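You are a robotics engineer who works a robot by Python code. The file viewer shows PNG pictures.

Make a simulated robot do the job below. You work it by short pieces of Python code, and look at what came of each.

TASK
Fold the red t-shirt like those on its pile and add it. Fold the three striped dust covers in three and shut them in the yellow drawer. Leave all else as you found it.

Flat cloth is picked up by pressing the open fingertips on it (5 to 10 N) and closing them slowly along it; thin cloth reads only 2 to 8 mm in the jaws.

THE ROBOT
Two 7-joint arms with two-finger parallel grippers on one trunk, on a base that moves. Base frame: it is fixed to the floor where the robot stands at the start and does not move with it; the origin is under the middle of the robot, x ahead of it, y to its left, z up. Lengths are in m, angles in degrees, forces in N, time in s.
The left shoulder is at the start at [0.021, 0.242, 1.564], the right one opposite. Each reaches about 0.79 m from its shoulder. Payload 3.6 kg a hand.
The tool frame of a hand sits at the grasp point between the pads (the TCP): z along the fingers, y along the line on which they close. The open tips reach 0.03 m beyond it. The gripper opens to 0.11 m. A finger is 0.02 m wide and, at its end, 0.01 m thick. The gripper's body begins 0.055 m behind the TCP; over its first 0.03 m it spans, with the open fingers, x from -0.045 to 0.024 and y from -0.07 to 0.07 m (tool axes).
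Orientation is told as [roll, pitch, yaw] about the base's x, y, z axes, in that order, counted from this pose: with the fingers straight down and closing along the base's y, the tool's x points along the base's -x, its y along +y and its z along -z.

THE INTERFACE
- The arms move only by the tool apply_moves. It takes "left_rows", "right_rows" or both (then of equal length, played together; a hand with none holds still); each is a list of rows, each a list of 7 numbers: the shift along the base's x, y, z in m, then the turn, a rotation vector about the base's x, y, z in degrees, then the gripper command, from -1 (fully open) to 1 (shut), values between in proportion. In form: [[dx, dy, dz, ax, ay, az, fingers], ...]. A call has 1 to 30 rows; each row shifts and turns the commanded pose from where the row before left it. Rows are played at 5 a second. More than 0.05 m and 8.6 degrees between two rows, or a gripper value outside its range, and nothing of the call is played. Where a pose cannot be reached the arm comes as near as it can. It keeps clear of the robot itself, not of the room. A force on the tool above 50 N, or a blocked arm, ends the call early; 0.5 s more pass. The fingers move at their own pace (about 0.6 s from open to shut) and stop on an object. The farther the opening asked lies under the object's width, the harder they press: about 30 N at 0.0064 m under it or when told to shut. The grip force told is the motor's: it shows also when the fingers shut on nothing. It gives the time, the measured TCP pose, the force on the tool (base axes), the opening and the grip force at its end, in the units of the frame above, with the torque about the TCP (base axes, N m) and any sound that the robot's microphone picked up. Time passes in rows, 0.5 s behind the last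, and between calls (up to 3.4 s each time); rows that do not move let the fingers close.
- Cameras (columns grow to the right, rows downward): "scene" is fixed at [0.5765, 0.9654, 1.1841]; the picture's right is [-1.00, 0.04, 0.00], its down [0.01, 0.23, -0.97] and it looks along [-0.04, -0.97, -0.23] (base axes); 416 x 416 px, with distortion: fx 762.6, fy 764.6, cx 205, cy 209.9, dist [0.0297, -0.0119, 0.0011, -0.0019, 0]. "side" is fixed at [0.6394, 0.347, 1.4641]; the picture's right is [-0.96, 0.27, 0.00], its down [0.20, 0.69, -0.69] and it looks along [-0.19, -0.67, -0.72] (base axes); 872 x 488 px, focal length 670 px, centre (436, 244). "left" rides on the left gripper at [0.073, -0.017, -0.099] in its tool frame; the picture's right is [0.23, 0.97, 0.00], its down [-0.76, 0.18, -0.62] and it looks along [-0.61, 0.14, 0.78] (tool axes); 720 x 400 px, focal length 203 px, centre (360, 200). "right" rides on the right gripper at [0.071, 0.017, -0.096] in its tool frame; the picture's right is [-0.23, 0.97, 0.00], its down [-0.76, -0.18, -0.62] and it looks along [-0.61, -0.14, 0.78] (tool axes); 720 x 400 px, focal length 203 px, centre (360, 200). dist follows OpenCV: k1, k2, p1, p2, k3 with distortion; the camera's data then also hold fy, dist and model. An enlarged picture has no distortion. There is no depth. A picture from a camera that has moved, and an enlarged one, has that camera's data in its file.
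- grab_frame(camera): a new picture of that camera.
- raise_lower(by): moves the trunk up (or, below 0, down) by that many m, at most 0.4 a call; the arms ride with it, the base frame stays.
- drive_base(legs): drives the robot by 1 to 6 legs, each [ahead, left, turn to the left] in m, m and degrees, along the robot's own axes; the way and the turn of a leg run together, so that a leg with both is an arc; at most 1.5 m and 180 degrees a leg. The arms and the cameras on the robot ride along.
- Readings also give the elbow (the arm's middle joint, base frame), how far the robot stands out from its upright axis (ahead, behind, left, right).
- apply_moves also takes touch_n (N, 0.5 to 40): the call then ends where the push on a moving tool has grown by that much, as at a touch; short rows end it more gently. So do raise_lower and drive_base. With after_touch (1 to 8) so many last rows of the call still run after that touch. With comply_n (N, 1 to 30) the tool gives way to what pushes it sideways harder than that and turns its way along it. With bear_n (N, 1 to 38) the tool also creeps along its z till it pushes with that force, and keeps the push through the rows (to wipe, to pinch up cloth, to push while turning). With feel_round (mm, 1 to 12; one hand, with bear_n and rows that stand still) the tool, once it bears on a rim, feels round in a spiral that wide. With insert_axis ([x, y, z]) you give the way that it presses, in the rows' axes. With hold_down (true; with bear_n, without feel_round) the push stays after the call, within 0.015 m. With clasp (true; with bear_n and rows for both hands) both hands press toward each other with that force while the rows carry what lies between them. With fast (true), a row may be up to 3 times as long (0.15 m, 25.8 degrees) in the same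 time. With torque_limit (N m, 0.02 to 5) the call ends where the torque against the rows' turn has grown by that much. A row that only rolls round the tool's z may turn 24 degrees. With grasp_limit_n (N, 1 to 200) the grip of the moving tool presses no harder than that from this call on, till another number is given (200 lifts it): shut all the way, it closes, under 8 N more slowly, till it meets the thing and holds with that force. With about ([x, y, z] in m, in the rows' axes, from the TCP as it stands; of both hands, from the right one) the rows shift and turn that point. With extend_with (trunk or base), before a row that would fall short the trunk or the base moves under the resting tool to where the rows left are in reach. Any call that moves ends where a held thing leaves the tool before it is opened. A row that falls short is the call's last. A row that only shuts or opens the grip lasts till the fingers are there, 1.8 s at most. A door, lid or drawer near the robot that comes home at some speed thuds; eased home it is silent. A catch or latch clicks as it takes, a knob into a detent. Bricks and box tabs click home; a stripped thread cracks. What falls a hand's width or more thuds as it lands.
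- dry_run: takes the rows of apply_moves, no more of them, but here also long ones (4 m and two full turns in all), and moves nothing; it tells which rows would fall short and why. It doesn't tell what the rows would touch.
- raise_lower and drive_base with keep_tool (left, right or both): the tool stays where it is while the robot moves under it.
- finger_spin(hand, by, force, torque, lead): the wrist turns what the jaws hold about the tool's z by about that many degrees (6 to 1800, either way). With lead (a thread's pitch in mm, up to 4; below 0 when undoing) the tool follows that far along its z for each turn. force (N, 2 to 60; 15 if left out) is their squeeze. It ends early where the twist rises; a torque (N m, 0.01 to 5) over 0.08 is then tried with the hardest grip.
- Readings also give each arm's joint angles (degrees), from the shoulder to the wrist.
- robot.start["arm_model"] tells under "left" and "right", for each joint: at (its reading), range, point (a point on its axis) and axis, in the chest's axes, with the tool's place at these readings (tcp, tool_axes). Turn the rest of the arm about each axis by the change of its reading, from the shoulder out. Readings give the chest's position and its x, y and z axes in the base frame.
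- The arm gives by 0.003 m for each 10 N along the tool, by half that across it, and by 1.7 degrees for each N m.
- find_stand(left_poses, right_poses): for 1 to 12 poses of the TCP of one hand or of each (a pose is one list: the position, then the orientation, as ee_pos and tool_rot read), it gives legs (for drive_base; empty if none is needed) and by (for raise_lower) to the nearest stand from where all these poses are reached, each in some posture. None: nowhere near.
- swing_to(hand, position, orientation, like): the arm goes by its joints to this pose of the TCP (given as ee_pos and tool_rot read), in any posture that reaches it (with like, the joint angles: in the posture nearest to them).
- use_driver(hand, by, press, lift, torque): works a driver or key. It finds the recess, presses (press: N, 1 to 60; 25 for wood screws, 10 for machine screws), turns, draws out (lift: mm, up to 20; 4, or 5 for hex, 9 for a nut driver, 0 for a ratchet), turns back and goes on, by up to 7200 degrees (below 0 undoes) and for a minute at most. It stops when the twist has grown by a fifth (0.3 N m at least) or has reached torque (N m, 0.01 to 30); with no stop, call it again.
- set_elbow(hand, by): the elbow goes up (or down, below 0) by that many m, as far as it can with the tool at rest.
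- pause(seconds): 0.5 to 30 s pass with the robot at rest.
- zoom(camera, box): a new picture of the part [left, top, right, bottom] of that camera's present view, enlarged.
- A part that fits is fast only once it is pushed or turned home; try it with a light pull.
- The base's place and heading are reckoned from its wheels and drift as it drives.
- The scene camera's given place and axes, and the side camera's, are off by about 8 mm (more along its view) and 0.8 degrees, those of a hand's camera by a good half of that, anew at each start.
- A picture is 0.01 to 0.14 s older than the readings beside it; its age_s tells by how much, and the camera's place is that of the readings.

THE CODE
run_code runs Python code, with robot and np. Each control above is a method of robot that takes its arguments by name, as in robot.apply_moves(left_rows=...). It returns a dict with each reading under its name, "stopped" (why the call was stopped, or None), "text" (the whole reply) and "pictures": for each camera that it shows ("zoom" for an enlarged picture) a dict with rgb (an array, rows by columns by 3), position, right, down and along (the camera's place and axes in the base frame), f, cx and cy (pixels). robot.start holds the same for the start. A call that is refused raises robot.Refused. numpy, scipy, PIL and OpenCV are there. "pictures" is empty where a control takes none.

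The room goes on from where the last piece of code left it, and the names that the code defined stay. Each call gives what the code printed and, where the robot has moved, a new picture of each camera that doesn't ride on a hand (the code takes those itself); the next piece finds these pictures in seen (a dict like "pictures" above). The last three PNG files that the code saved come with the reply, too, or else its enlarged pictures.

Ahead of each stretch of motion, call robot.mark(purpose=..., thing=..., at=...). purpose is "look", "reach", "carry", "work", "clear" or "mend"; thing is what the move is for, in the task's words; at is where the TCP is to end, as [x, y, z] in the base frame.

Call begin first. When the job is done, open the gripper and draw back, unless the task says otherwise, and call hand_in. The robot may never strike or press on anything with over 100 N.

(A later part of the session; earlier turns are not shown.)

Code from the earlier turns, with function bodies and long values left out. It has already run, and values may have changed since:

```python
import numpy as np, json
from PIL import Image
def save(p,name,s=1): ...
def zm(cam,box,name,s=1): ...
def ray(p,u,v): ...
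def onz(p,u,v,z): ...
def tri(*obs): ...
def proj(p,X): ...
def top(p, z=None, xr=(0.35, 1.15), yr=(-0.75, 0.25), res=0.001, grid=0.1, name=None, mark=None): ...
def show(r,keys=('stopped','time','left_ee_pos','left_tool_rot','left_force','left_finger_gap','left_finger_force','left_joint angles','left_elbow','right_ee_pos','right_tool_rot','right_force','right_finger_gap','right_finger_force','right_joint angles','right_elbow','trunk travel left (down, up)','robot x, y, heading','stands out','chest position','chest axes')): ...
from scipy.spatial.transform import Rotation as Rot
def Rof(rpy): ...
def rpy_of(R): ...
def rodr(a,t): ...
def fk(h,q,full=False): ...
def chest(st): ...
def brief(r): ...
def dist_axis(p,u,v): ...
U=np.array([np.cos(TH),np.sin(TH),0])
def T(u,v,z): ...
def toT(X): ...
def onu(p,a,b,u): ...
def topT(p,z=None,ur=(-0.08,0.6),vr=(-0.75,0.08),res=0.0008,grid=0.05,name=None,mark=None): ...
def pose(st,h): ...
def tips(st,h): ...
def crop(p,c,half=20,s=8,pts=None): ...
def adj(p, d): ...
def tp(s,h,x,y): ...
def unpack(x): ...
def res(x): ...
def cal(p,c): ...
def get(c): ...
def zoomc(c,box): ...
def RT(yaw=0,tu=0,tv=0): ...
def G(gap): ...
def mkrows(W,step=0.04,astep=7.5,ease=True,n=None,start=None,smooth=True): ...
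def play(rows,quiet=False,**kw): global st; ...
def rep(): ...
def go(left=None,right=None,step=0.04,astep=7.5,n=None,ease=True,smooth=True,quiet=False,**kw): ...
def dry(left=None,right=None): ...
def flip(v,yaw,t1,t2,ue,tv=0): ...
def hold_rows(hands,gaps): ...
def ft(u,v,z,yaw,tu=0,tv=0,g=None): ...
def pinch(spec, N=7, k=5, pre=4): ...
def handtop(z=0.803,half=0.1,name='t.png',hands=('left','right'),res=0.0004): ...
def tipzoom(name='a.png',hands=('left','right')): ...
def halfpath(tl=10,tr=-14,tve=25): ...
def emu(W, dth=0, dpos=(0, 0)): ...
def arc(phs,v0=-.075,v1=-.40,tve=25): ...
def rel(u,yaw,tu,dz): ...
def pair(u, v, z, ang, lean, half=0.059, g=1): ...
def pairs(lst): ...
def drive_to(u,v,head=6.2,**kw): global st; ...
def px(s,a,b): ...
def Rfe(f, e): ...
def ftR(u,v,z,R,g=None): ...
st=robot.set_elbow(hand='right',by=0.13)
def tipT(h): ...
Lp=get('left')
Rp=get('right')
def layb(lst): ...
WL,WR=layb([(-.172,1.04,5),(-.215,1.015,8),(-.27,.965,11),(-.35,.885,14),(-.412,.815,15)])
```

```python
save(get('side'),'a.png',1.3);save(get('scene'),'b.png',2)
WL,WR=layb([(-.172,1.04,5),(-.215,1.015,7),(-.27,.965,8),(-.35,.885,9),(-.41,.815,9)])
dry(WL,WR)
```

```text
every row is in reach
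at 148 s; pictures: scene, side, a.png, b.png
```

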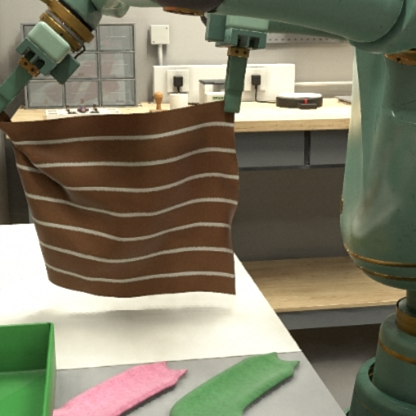

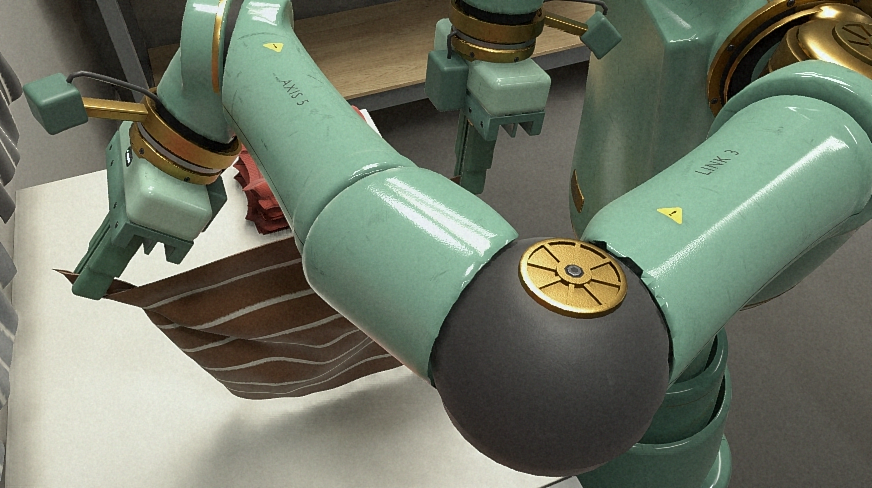

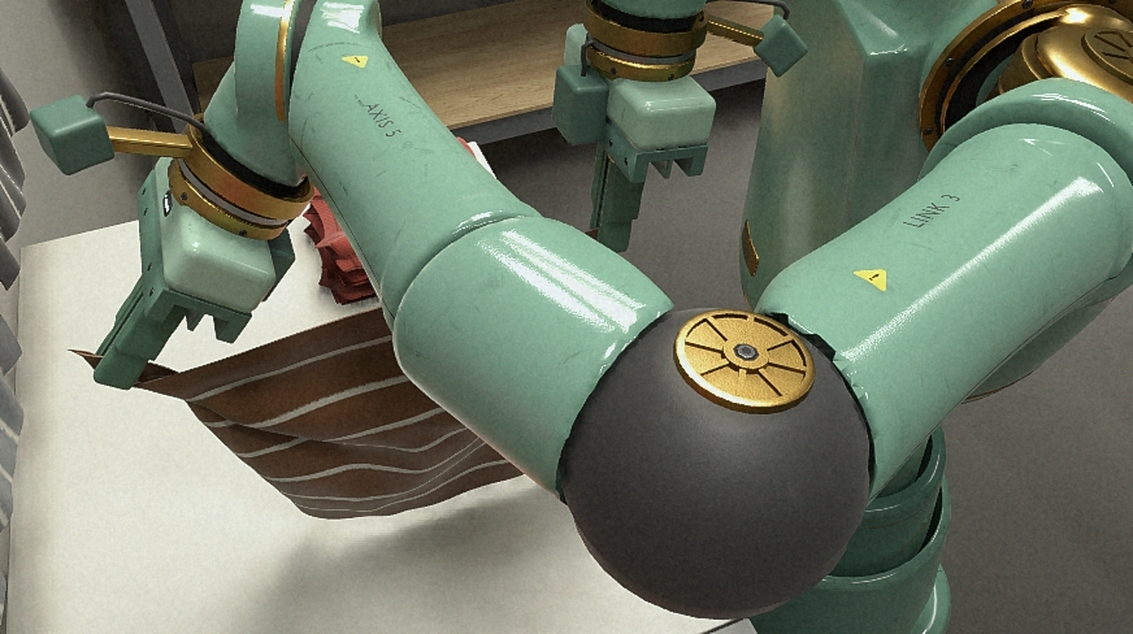

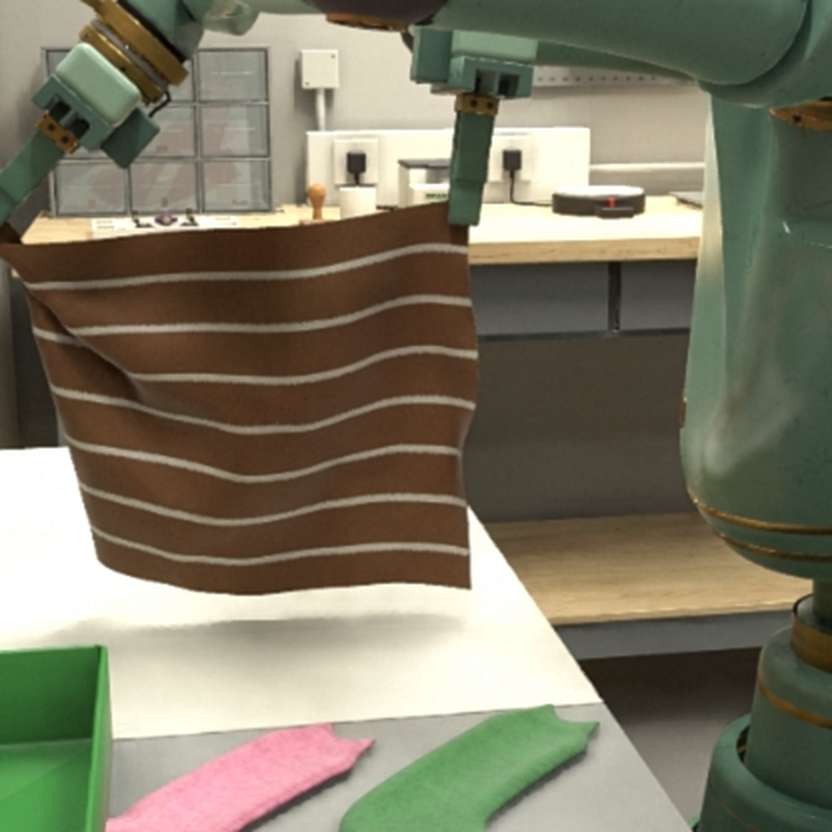

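```python
robot.mark(purpose='carry',thing='brown striped dust cover',at=[float(x) for x in WR[-1][0]])
go(WL,WR,step=0.022)
print(tipT('left'),tipT('right'))
save(get('side'),'a.png',1.3);save(get('scene'),'b.png',2)
L=get('left');R=get('right');Image.fromarray(np.vstack([L['rgb'],R['rgb']])).resize((1080,1200)).save('c.png')
```

```text
t=152.0 stopped=None
 L pos=[0.8189, -0.2779, 0.8394] rot=[-12.0, 42.3, 177.7] F=[-1.0, 1.1, 1.7] gap=0.0024 gf=23.2 q=[77.4, -13.4, -105.4, 29.9, 61.8, -75.4, -76.1] elbow=[0.5329, -0.0971, 1.0869]
 R pos=[0.5206, -0.3124, 0.8445] rot=[9.2, -7.5, 5.2] F=[1.8, 0.1, 0.0] gap=0.0019 gf=30.5 q=[48.7, 29.7, -67.1, 115.7, 84.4, -109.3, 88.7] elbow=[0.3328, -0.5789, 0.9908]
 base=[0.1625, -0.1572, -13.6] chest=[0.2126, -0.1664, 1.2006] cx=[0.9633, -0.2315, -0.1359] trunk=[-0.314, 0.449] out=[0.7, 0.31, 0.31, 0.44]
  !! left joints allow a turn about the tool's z of: [90.0, -260.0]
  !! right joints allow a turn about the tool's z of: [80.0, -260.0]
 T: L [ 0.3513 -0.4133  0.8394] R [ 0.051  -0.4153  0.8445]
[ 0.3718 -0.41    0.8177] [ 0.055  -0.4106  0.8151]
at 152 s; pictures: scene, side, a.png, b.png, c.png
```

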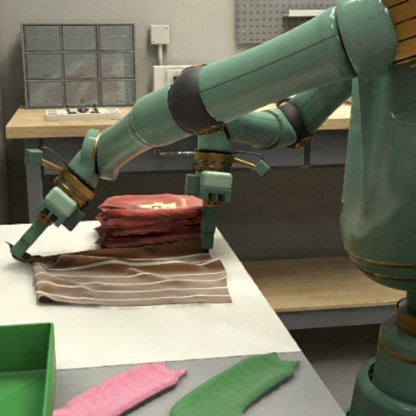

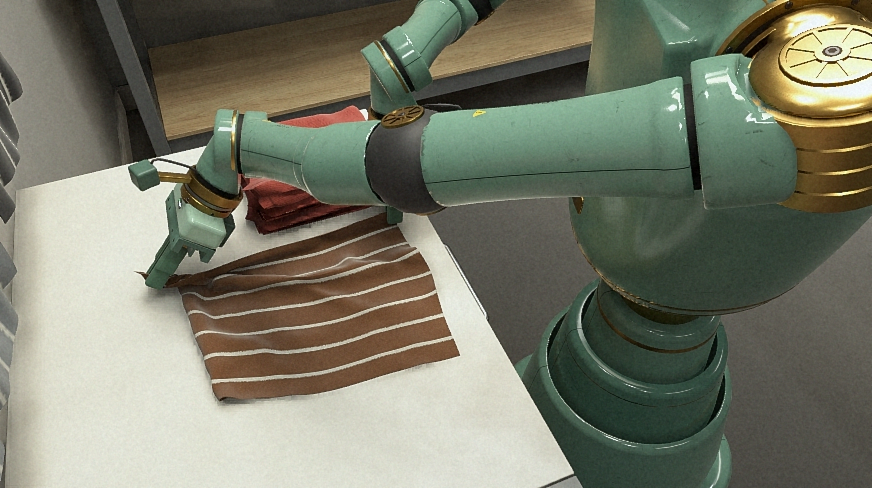

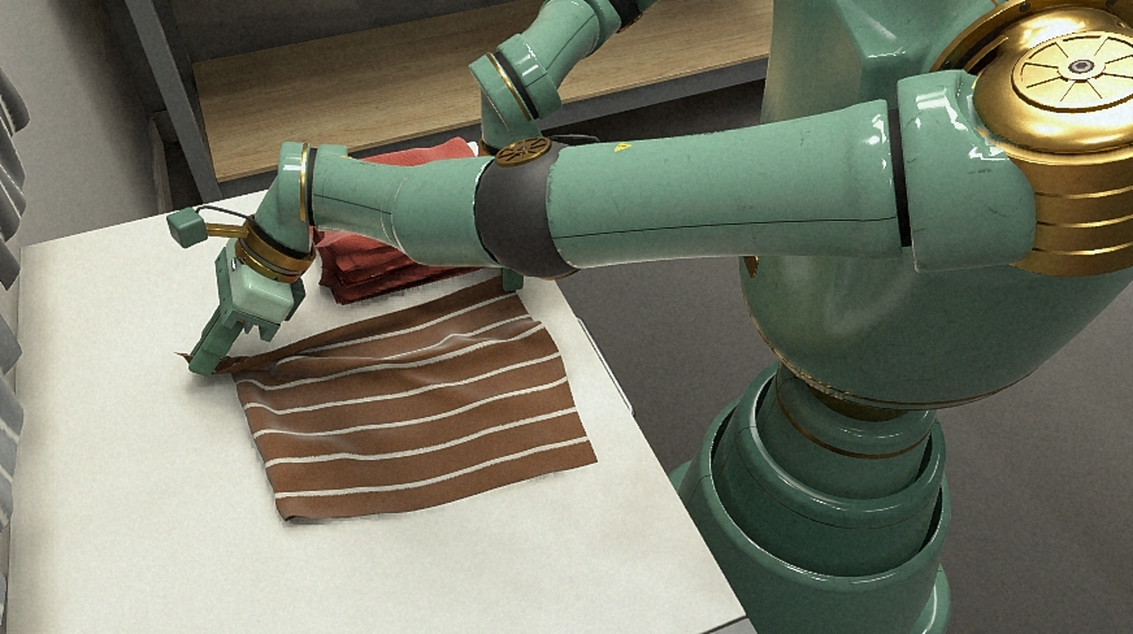

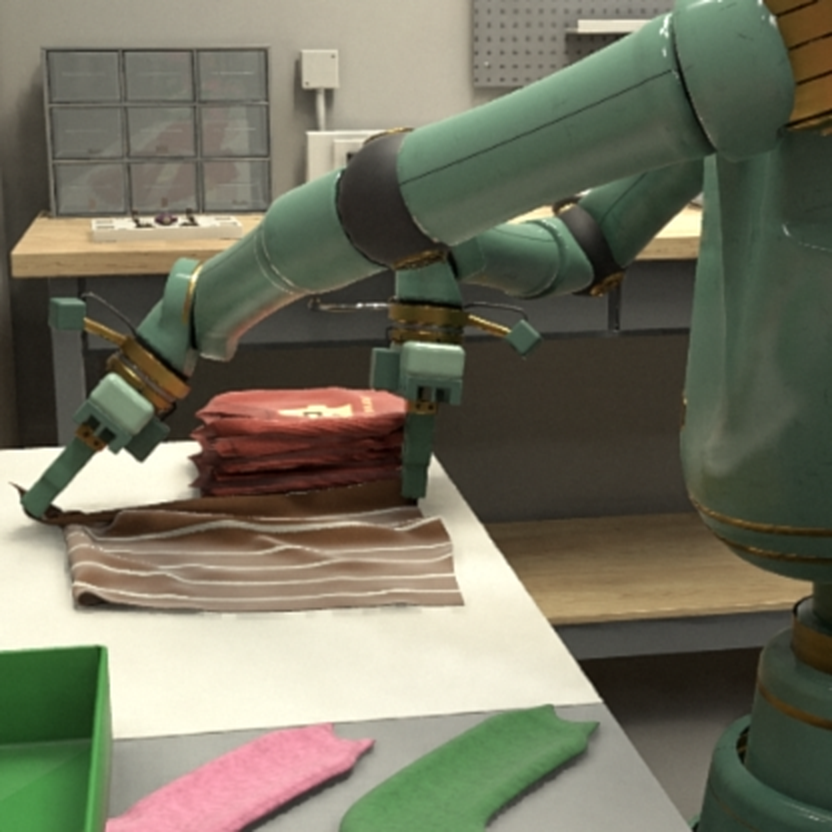

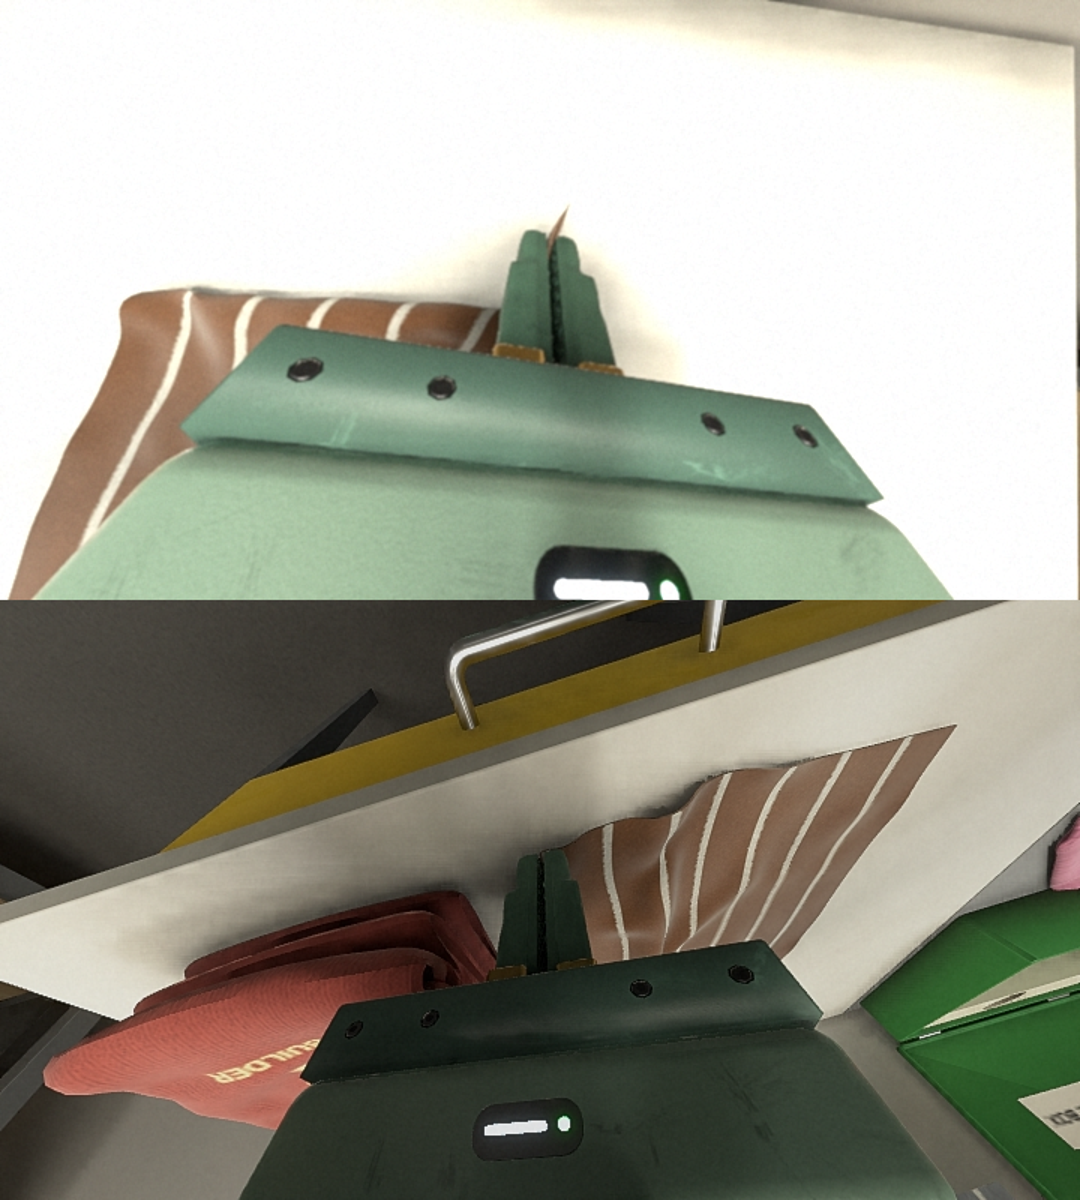

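```python
S=zoomc('side',[120,170,500,440]);topT(S,z=0.802,ur=(-0.02,0.45),vr=(-0.5,-0.08),res=0.0005,name='a.png')
save(zoomc('side',[125,230,285,420]),'b.png',1)
save(zoomc('scene',[0,220,130,320]),'c.png',1.5)
```

```text
at 152 s; pictures: a.png, b.png, c.png
```

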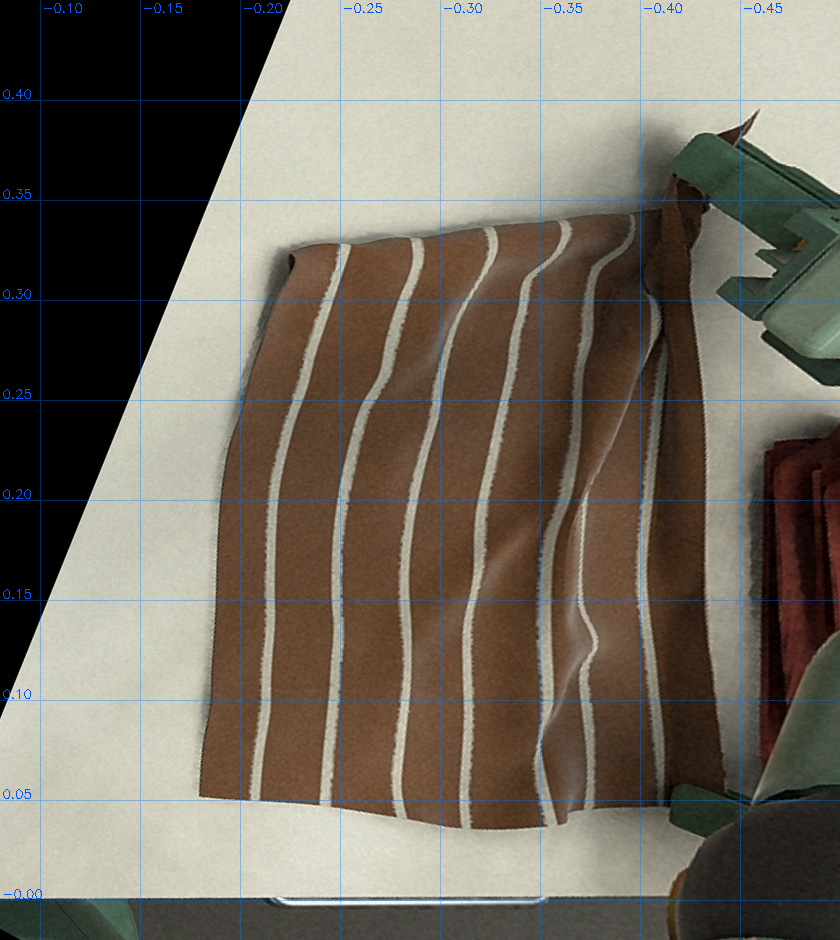

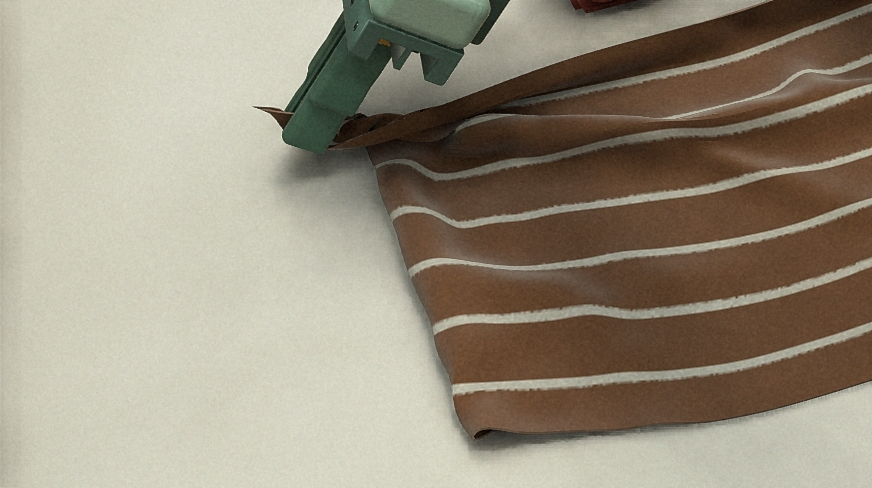

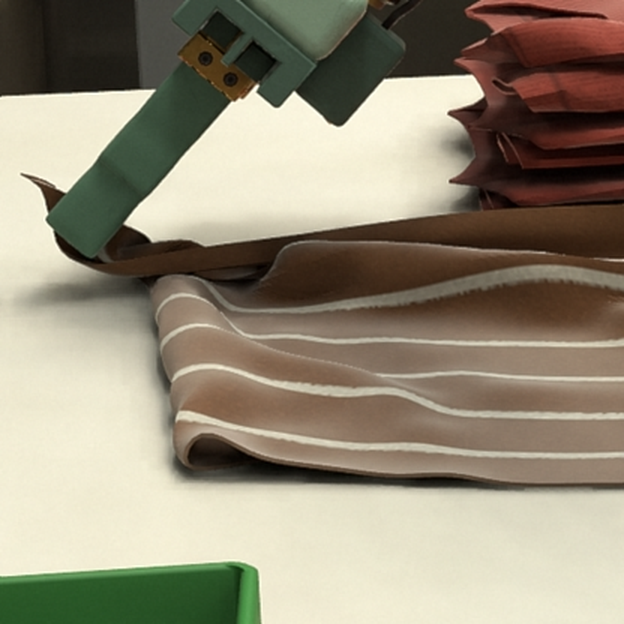

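```python
RL0=pose(st,'left')[1];RR0=pose(st,'right')[1]
bx=np.array(st['robot x, y, heading']);bT=toT(np.array([bx[0],bx[1],0]))
NB=(-0.262,-0.29);dth=6.2-bx[2];dp=(NB[0]-bT[0],NB[1]-bT[1])
preL=emu([ft(.085,-.205,.93,-90,0,0,G(.04))],dth,dp);preR=emu([ft(.085,-.405,.94,90,0,0,G(.04))],dth,dp)
print(toT(preL[0][0]),toT(preR[0][0]))
WL=[ftR(.373,-.416,.814,RL0,G(.025)),ftR(.378,-.43,.812,RL0,G(.035)),ftR(.375,-.432,.85,RL0,G(.04)),ft(.27,-.38,.92,-150,22,0,G(.04))]+preL
WR=[ftR(.055,-.413,.81,RR0,G(.016)),ft(.053,-.428,.808,0,8,5,G(.02)),ft(.05,-.428,.85,0,8,3,G(.02)),ft(.03,-.43,.92,25,4,0,G(.03))]+preR
dry(WL,WR)
print(Rot.from_matrix(preL[0][1]@RL0.T).as_rotvec(degrees=True),Rot.from_matrix(RT(-150,22,0)@RL0.T).as_rotvec(degrees=True))
# check of the later path from the new stand
def test(WL,WR): return dry(emu(WL,dth,dp),emu(WR,dth,dp))
test([ft(.085,-.205,.93,-90),ft(.06,-.205,.80,-90),ft(.15,-.19,1.0,-90,10),ft(.36,-.18,1.17,-90,25),ft(.12,-.18,.93,-90,20),ft(.24,-.18,.82,-90,-15)],
     [ft(.085,-.405,.94,90),ft(.06,-.405,.80,90),ft(.15,-.39,1.0,90,10),ft(.36,-.38,1.17,90,25),ft(.12,-.38,.93,90,20),ft(.24,-.38,.82,90,-15)])
```

```text
[ 0.0671 -0.2599  0.96  ] [-0.0007 -0.4481  0.97  ]
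left hand would fall short: row 2 (row 2: joint 2 at its end (1 is at the shoulder); short by 0.014 m and 0.0 degrees; another posture of the arm reaches the last pose; with extend_with the robot looks for a place from which the rows are in reach)
[-36.9363  28.6     70.2201] [-26.607   15.8115  27.4267]
every row is in reach
at 152 s; pictures: scene, side
```

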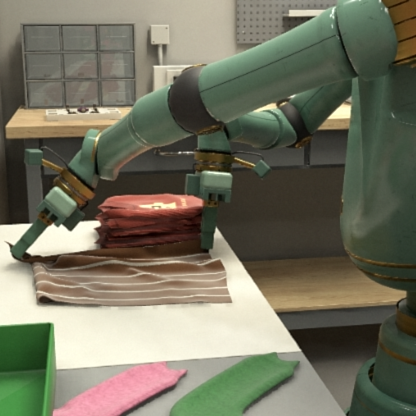

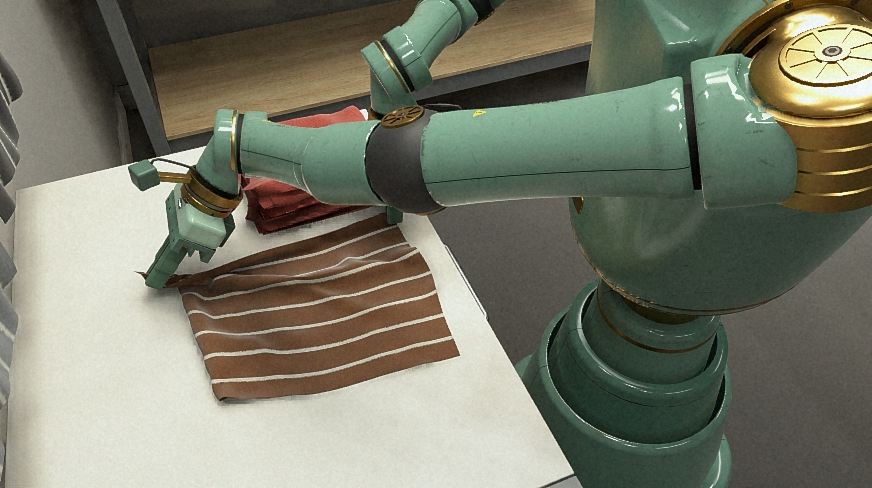

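```python
RL1=Rfe((.68,0,-.73),(0,0,-1))
WL=[ftR(.373,-.412,.816,rodr(U,np.radians(6))@RL1,G(.025)),ftR(.378,-.422,.813,RL1,G(.04)),ftR(.372,-.42,.855,RL1,G(.04)),ft(.27,-.36,.92,-150,22,0,G(.04))]+preL
if 'every row' in dry(WL,WR):
    robot.mark(purpose='clear',thing='brown striped dust cover',at=[float(x) for x in WR[2][0]])
    go(WL[:2],WR[:2],step=.008,quiet=True)
    robot.mark(purpose='reach',thing='near corners of the brown striped dust cover',at=[float(x) for x in T(.06,-.41,.835)])
    if go(WL[2:],WR[2:],step=.04):
        drive_to(*NB)
        S=get('side');topT(S,z=0.802,ur=(-0.02,0.45),vr=(-0.5,-0.08),res=0.0006,name='a.png')
        Ls=get('left');Rs=get('right')
        Image.fromarray(np.hstack([topT(p,z=0.802,ur=(-0.02,0.42),vr=(-0.5,-0.1),res=0.0006) for p in(Ls,Rs)])).save('b.png')
```

```text
every row is in reach
t=156.9 stopped=None
 L pos=[0.5195, -0.157, 0.9604] rot=[0.2, 0.1, -103.4] F=[0.3, -0.1, 0.1] gap=0.0404 gf=0.1 q=[98.1, 28.8, -100.4, 126.5, 113.9, -98.1, 38.2] elbow=[0.596, 0.1191, 1.1961]
 R pos=[0.4728, -0.3511, 0.9703] rot=[0.1, 0.2, 76.2] F=[0.0, 0.1, 0.1] gap=0.0398 gf=0.1 q=[68.4, 33.7, -67.5, 130.4, 128.7, -140.6, 53.9] elbow=[0.377, -0.61, 1.074]
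 base=[0.1625, -0.1573, -13.6] chest=[0.2124, -0.1667, 1.2012] cx=[0.9634, -0.2316, -0.1353] trunk=[-0.314, 0.449] out=[0.42, 0.31, 0.43, 0.46]
  !! left joints allow a turn about the tool's z of: [240.0, -170.0]
  !! right joints allow a turn about the tool's z of: [140.0, -240.0]
 T: L [ 0.0667 -0.2607  0.9604] R [-0.0007 -0.4487  0.9703]
t=158.5 stopped=None
 L pos=[0.5352, -0.1043, 0.96] rot=[0.2, 0.0, -84.6] F=[-0.2, 0.1, 0.0] gap=0.0404 gf=0.0 q=[98.1, 28.8, -100.4, 126.5, 113.9, -98.1, 38.1] elbow=[0.518, 0.1808, 1.1951]
 R pos=[0.5537, -0.3032, 0.9702] rot=[0.1, 0.2, 95.1] F=[0.0, 0.1, 0.1] gap=0.0398 gf=0.1 q=[68.4, 33.7, -67.5, 130.3, 128.6, -140.6, 53.9] elbow=[0.548, -0.5789, 1.0739]
 base=[0.2037, -0.2165, 5.5] chest=[0.2477, -0.213, 1.2013] cx=[0.9865, 0.0929, -0.1349] trunk=[-0.315, 0.448] out=[0.42, 0.32, 0.43, 0.46]
 T: L [ 0.088 -0.21   0.96 ] R [ 0.0849 -0.4098  0.9702]
 base T [-0.2536 -0.2858  0.    ]
at 158 s; pictures: scene, side, a.png, b.png
```

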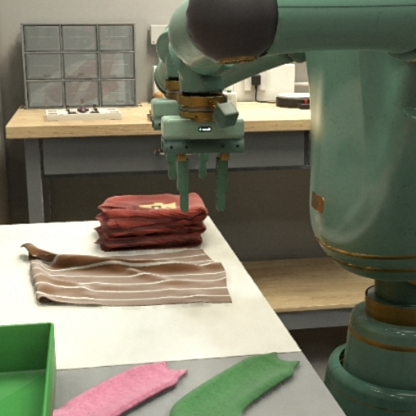

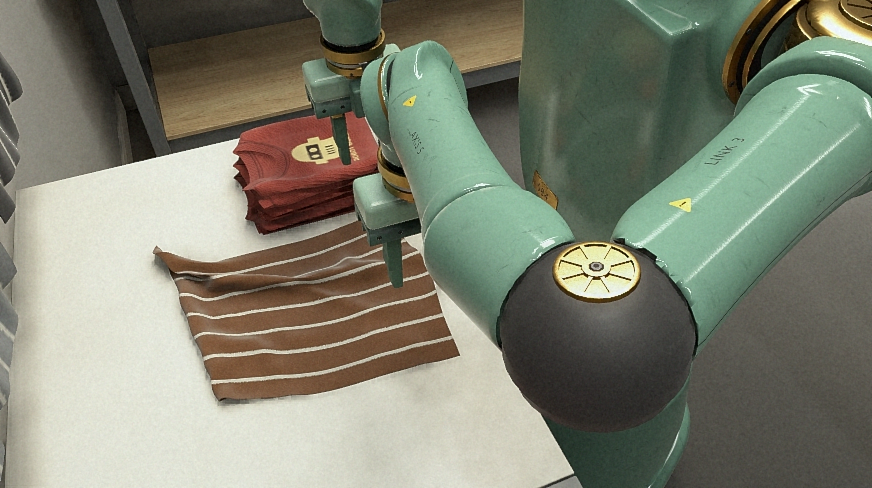

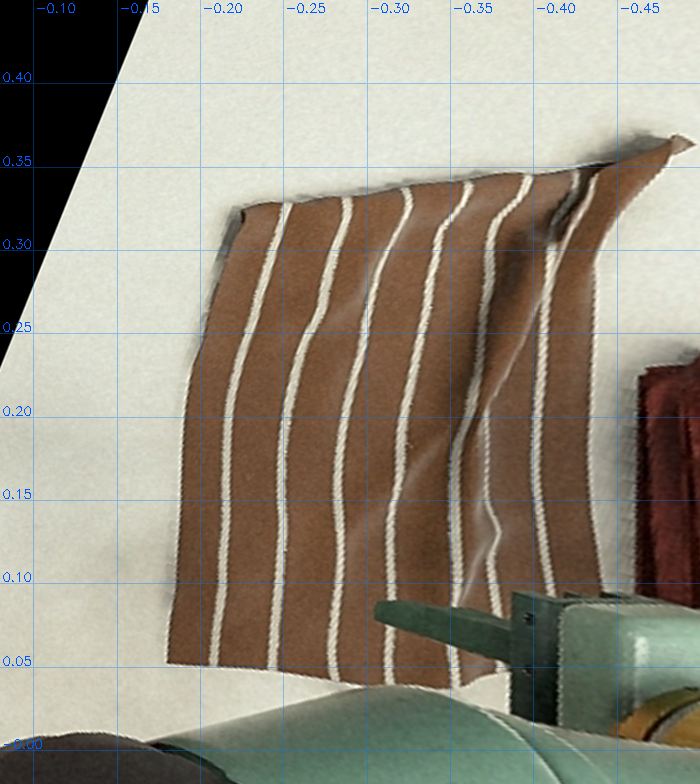

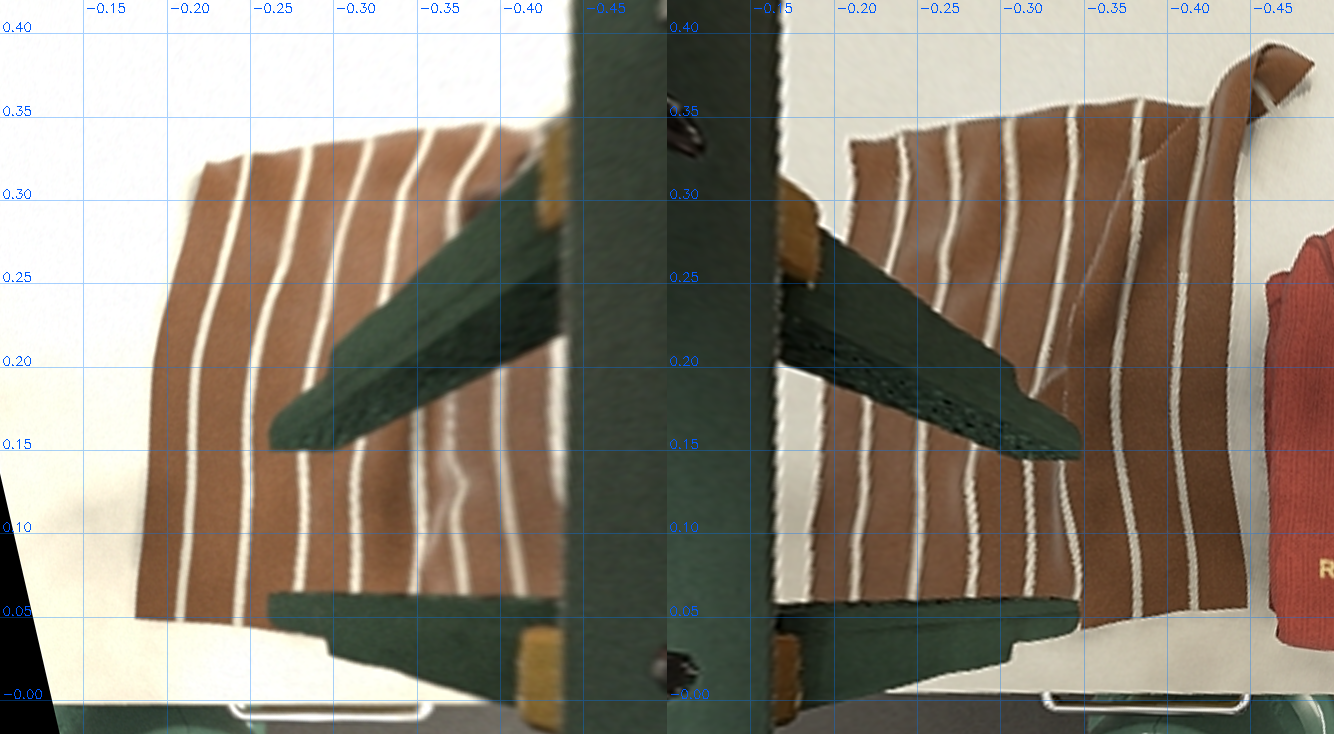

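```python
robot.mark(purpose='reach',thing='near corners of the brown striped dust cover',at=[float(x) for x in T(.066,-.424,.835)])
ok=go([ft(.064,-.204,.84,-90,0,0,G(.032)),ft(.061,-.204,.804,-90,0,0,G(.032))],[ft(.068,-.422,.844,90,0,0,G(.032)),ft(.066,-.423,.808,90,0,0,G(.032))],step=.03)
handtop(half=.07)
if ok:
    pinch({'left':(.032,U*.012),'right':(.032,U*.012)},N=6)
    tipzoom('a.png')
```

```text
t=160.4 stopped=None
 L pos=[0.507, -0.1018, 0.8336] rot=[0.0, 0.3, -83.7] F=[-0.3, 0.1, 0.1] gap=0.0334 gf=0.0 q=[80.3, 27.9, -108.7, 122.2, 89.4, -91.8, 38.4] elbow=[0.504, 0.1759, 1.1039]
 R pos=[0.536, -0.3193, 0.8378] rot=[-0.1, 0.0, 96.3] F=[-0.1, 0.0, 0.0] gap=0.031 gf=0.1 q=[36.2, 33.2, -59.1, 125.4, 94.4, -136.1, 30.7] elbow=[0.447, -0.5881, 0.9648]
 base=[0.2036, -0.2163, 5.4] chest=[0.2477, -0.2132, 1.2014] cx=[0.9866, 0.0919, -0.1349] trunk=[-0.315, 0.448] out=[0.41, 0.32, 0.43, 0.46]
  !! left joints allow a turn about the tool's z of: [210.0, -130.0]
  !! right joints allow a turn about the tool's z of: [140.0, -210.0]
 T: L [ 0.0603 -0.2045  0.8336] R [ 0.0656 -0.4239  0.8378]
t=163.1 stopped=None
 L pos=[0.5186, -0.1005, 0.8301] rot=[0.0, -0.1, -83.7] F=[-1.9, -0.6, 6.5] gap=0.0025 gf=30.3 q=[79.9, 28.2, -108.0, 119.7, 89.4, -90.5, 35.2] elbow=[0.503, 0.1772, 1.103]
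 R pos=[0.5475, -0.3175, 0.8328] rot=[0.1, -0.1, 96.3] F=[-2.1, 0.3, 6.3] gap=0.0022 gf=23.1 q=[36.5, 32.2, -58.1, 122.4, 93.2, -134.5, 27.3] elbow=[0.449, -0.583, 0.9641]
 base=[0.2035, -0.2163, 5.4] chest=[0.2466, -0.2131, 1.2016] cx=[0.9867, 0.0919, -0.134] trunk=[-0.315, 0.448] out=[0.41, 0.32, 0.43, 0.46]
  !! left joints allow a turn about the tool's z of: [200.0, -130.0]
  !! right joints allow a turn about the tool's z of: [140.0, -200.0]
 T: L [ 0.0719 -0.2045  0.8301] R [ 0.0772 -0.4233  0.8328]
at 163 s; pictures: scene, side, t.png, a.png
```

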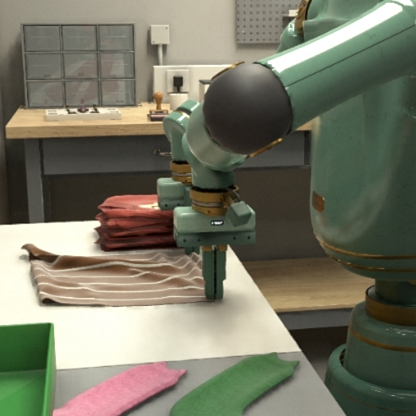

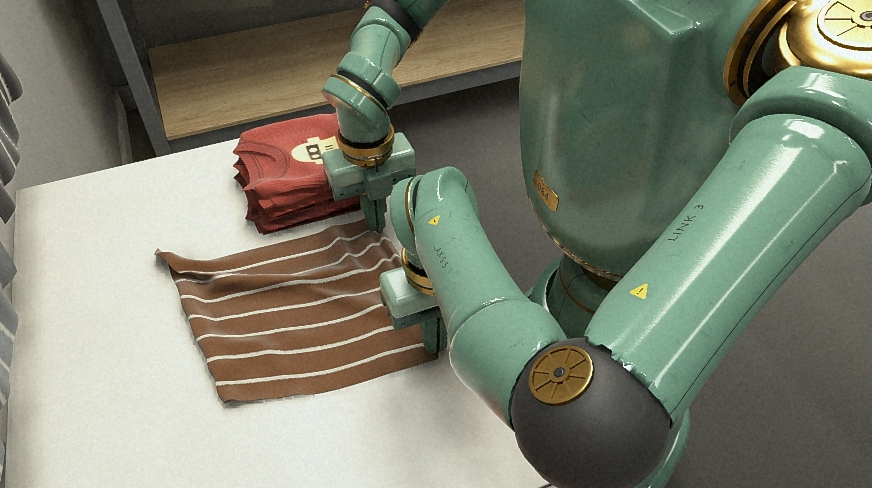

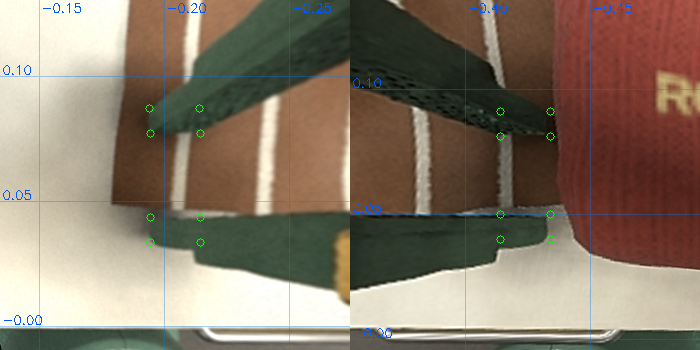

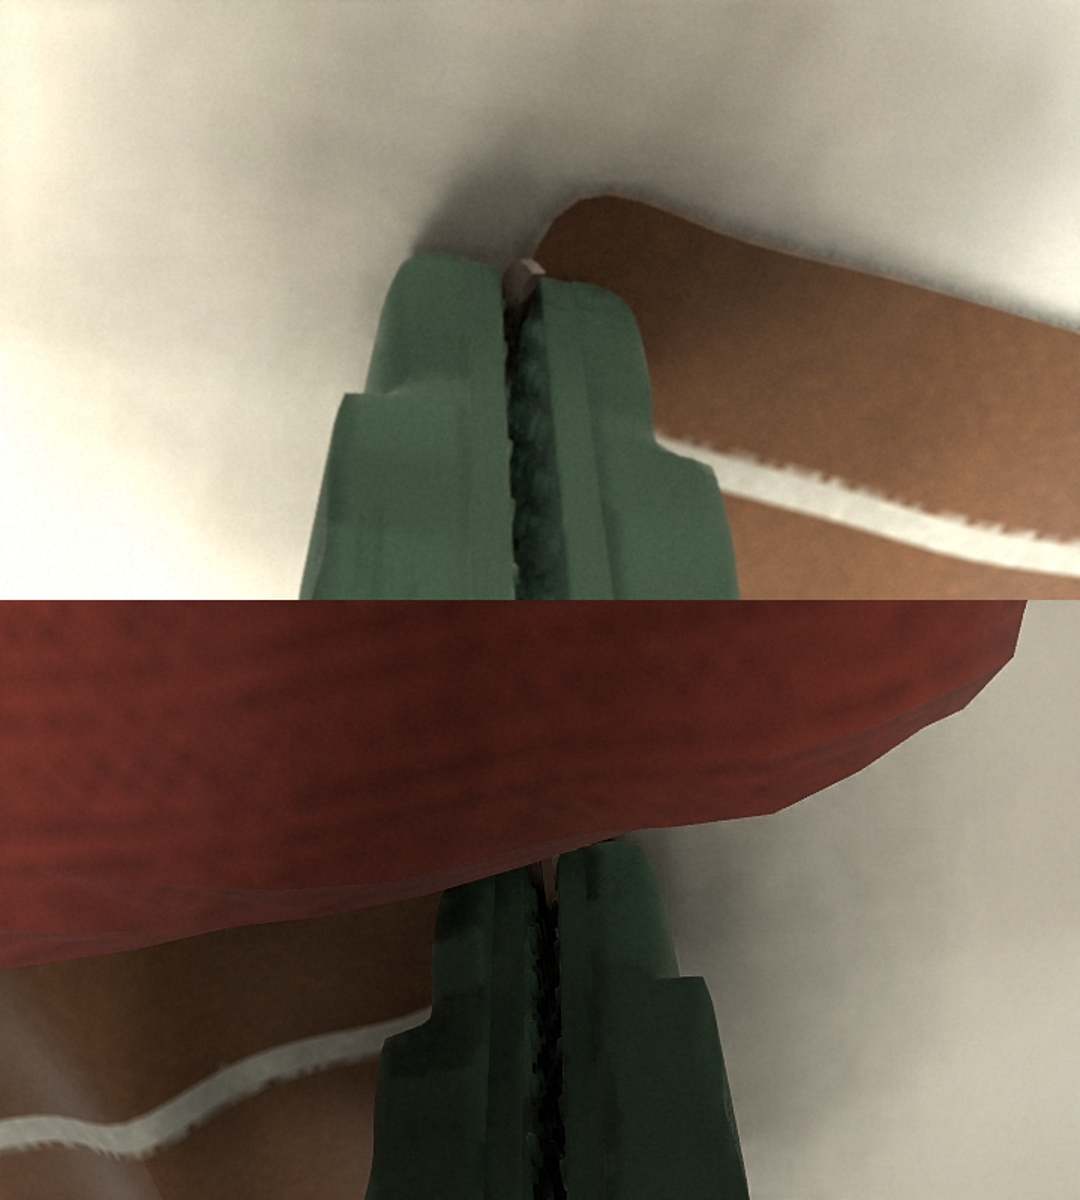

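```python
def two(lst,vl,vr,g=1,dzr=.003,du=0.003):
    # entries: u, z, tu [, dv]
    WL=[];WR=[]
    for e in lst:
        u,z,tu=e[:3];dv=e[3] if len(e)>3 else 0;gg=e[4] if len(e)>4 else g
        WL.append(ft(u,vl+dv,z,-90,tu,0,gg));WR.append(ft(u+du,vr+dv,z+dzr,90,tu,0,gg))
    return WL,WR
WL,WR=two([(.074,.83,0,0),(.085,.91,5,.008),(.11,1.0,10,.02),(.2,1.095,15,.03),(.34,1.145,20,.03)],-.204,-.4235)
if 'every row' in dry(WL,WR):
    robot.mark(purpose='work',thing='brown striped dust cover',at=[float(x) for x in WR[-1][0]])
    go(WL,WR,step=.026)
    save(get('scene'),'b.png',2)
    L=get('left');R=get('right');Image.fromarray(np.vstack([L['rgb'],R['rgb']])).resize((1080,1200)).save('c.png')
```

```text
every row is in reach
t=167.8 stopped=None
 L pos=[0.7724, -0.0413, 1.1708] rot=[19.7, 0.0, -84.1] F=[-0.4, 0.2, -0.1] gap=0.0025 gf=29.9 q=[114.9, 24.7, -88.0, 81.2, 123.2, -110.5, 2.8] elbow=[0.5159, 0.1591, 1.287]
 R pos=[0.7996, -0.2601, 1.1743] rot=[-20.2, 0.0, 96.0] F=[0.1, -0.5, -0.9] gap=0.0022 gf=23.5 q=[97.4, 15.4, -58.9, 77.3, 117.2, -139.2, 14.7] elbow=[0.601, -0.482, 1.2121]
 base=[0.2036, -0.2163, 5.4] chest=[0.2478, -0.2131, 1.2012] cx=[0.9865, 0.092, -0.1352] trunk=[-0.315, 0.448] out=[0.63, 0.32, 0.41, 0.38]
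  !! left joints allow a turn about the tool's z of: [200.0, -200.0]
  !! right joints allow a turn about the tool's z of: [200.0, -200.0]
 T: L [ 0.3306 -0.173   1.1708] R [ 0.3341 -0.3935  1.1743]
at 168 s; pictures: scene, side, b.png, c.png
```

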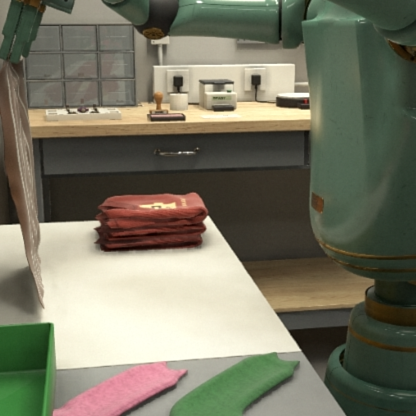

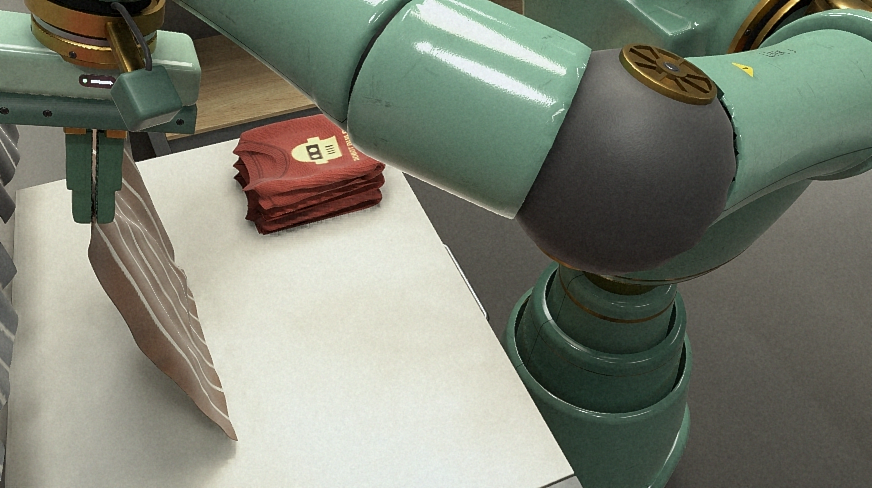

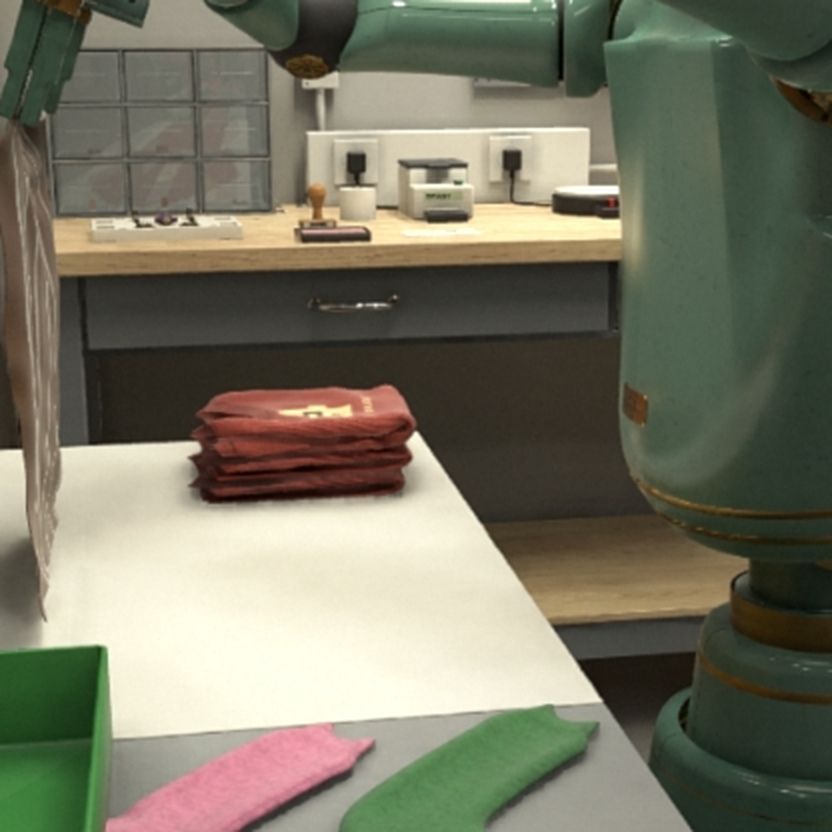

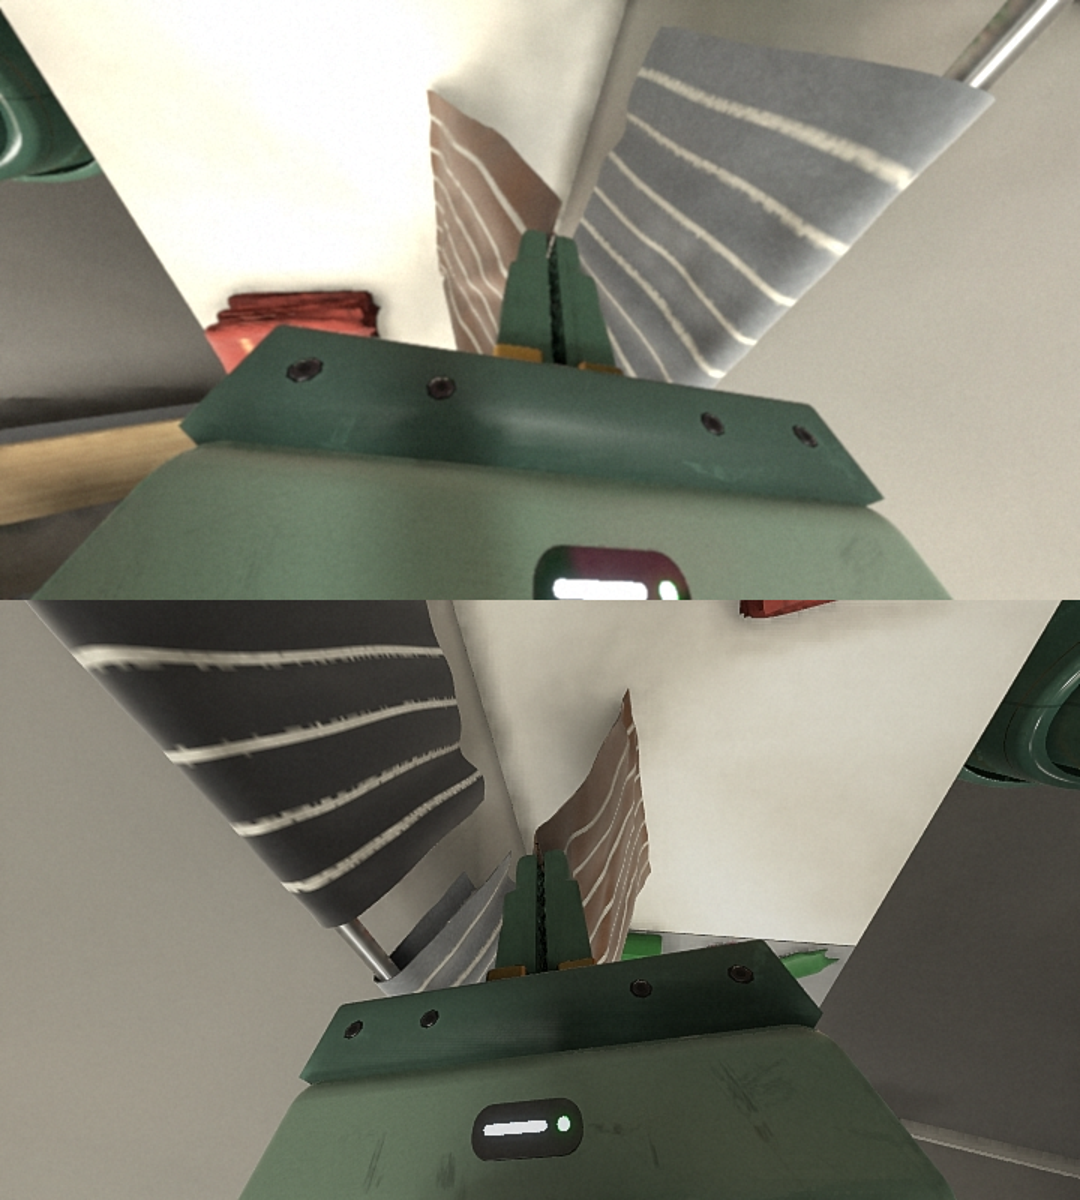

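```python
S=get('side');C=get('scene')
print('L corner',toT(tri((S,237,440),(C,45,310),(L,429/1.5,90/1.5))[0]) if isinstance(tri((S,237,440),(C,45,310)),tuple) else toT(tri((S,237,440),(C,45,310),(L,429/1.5,90/1.5))))
print('R corner on table',toT(onz(R,628/1.5,(689-600)/1.5,0.80)),toT(onz(L,429/1.5,90/1.5,0.80)),toT(onz(S,237,440,0.80)))
save(zoomc('scene',[0,200,120,320]),'a.png',1.3);save(zoomc('side',[120,230,300,460]),'b.png',1.2)
```

```text
L corner [ 0.3134 -0.1652  0.8106]
R corner on table [ 0.3439 -0.4281  0.8   ] [ 0.3157 -0.167   0.8   ] [ 0.3143 -0.1708  0.8   ]
at 170 s; pictures: a.png, b.png
```

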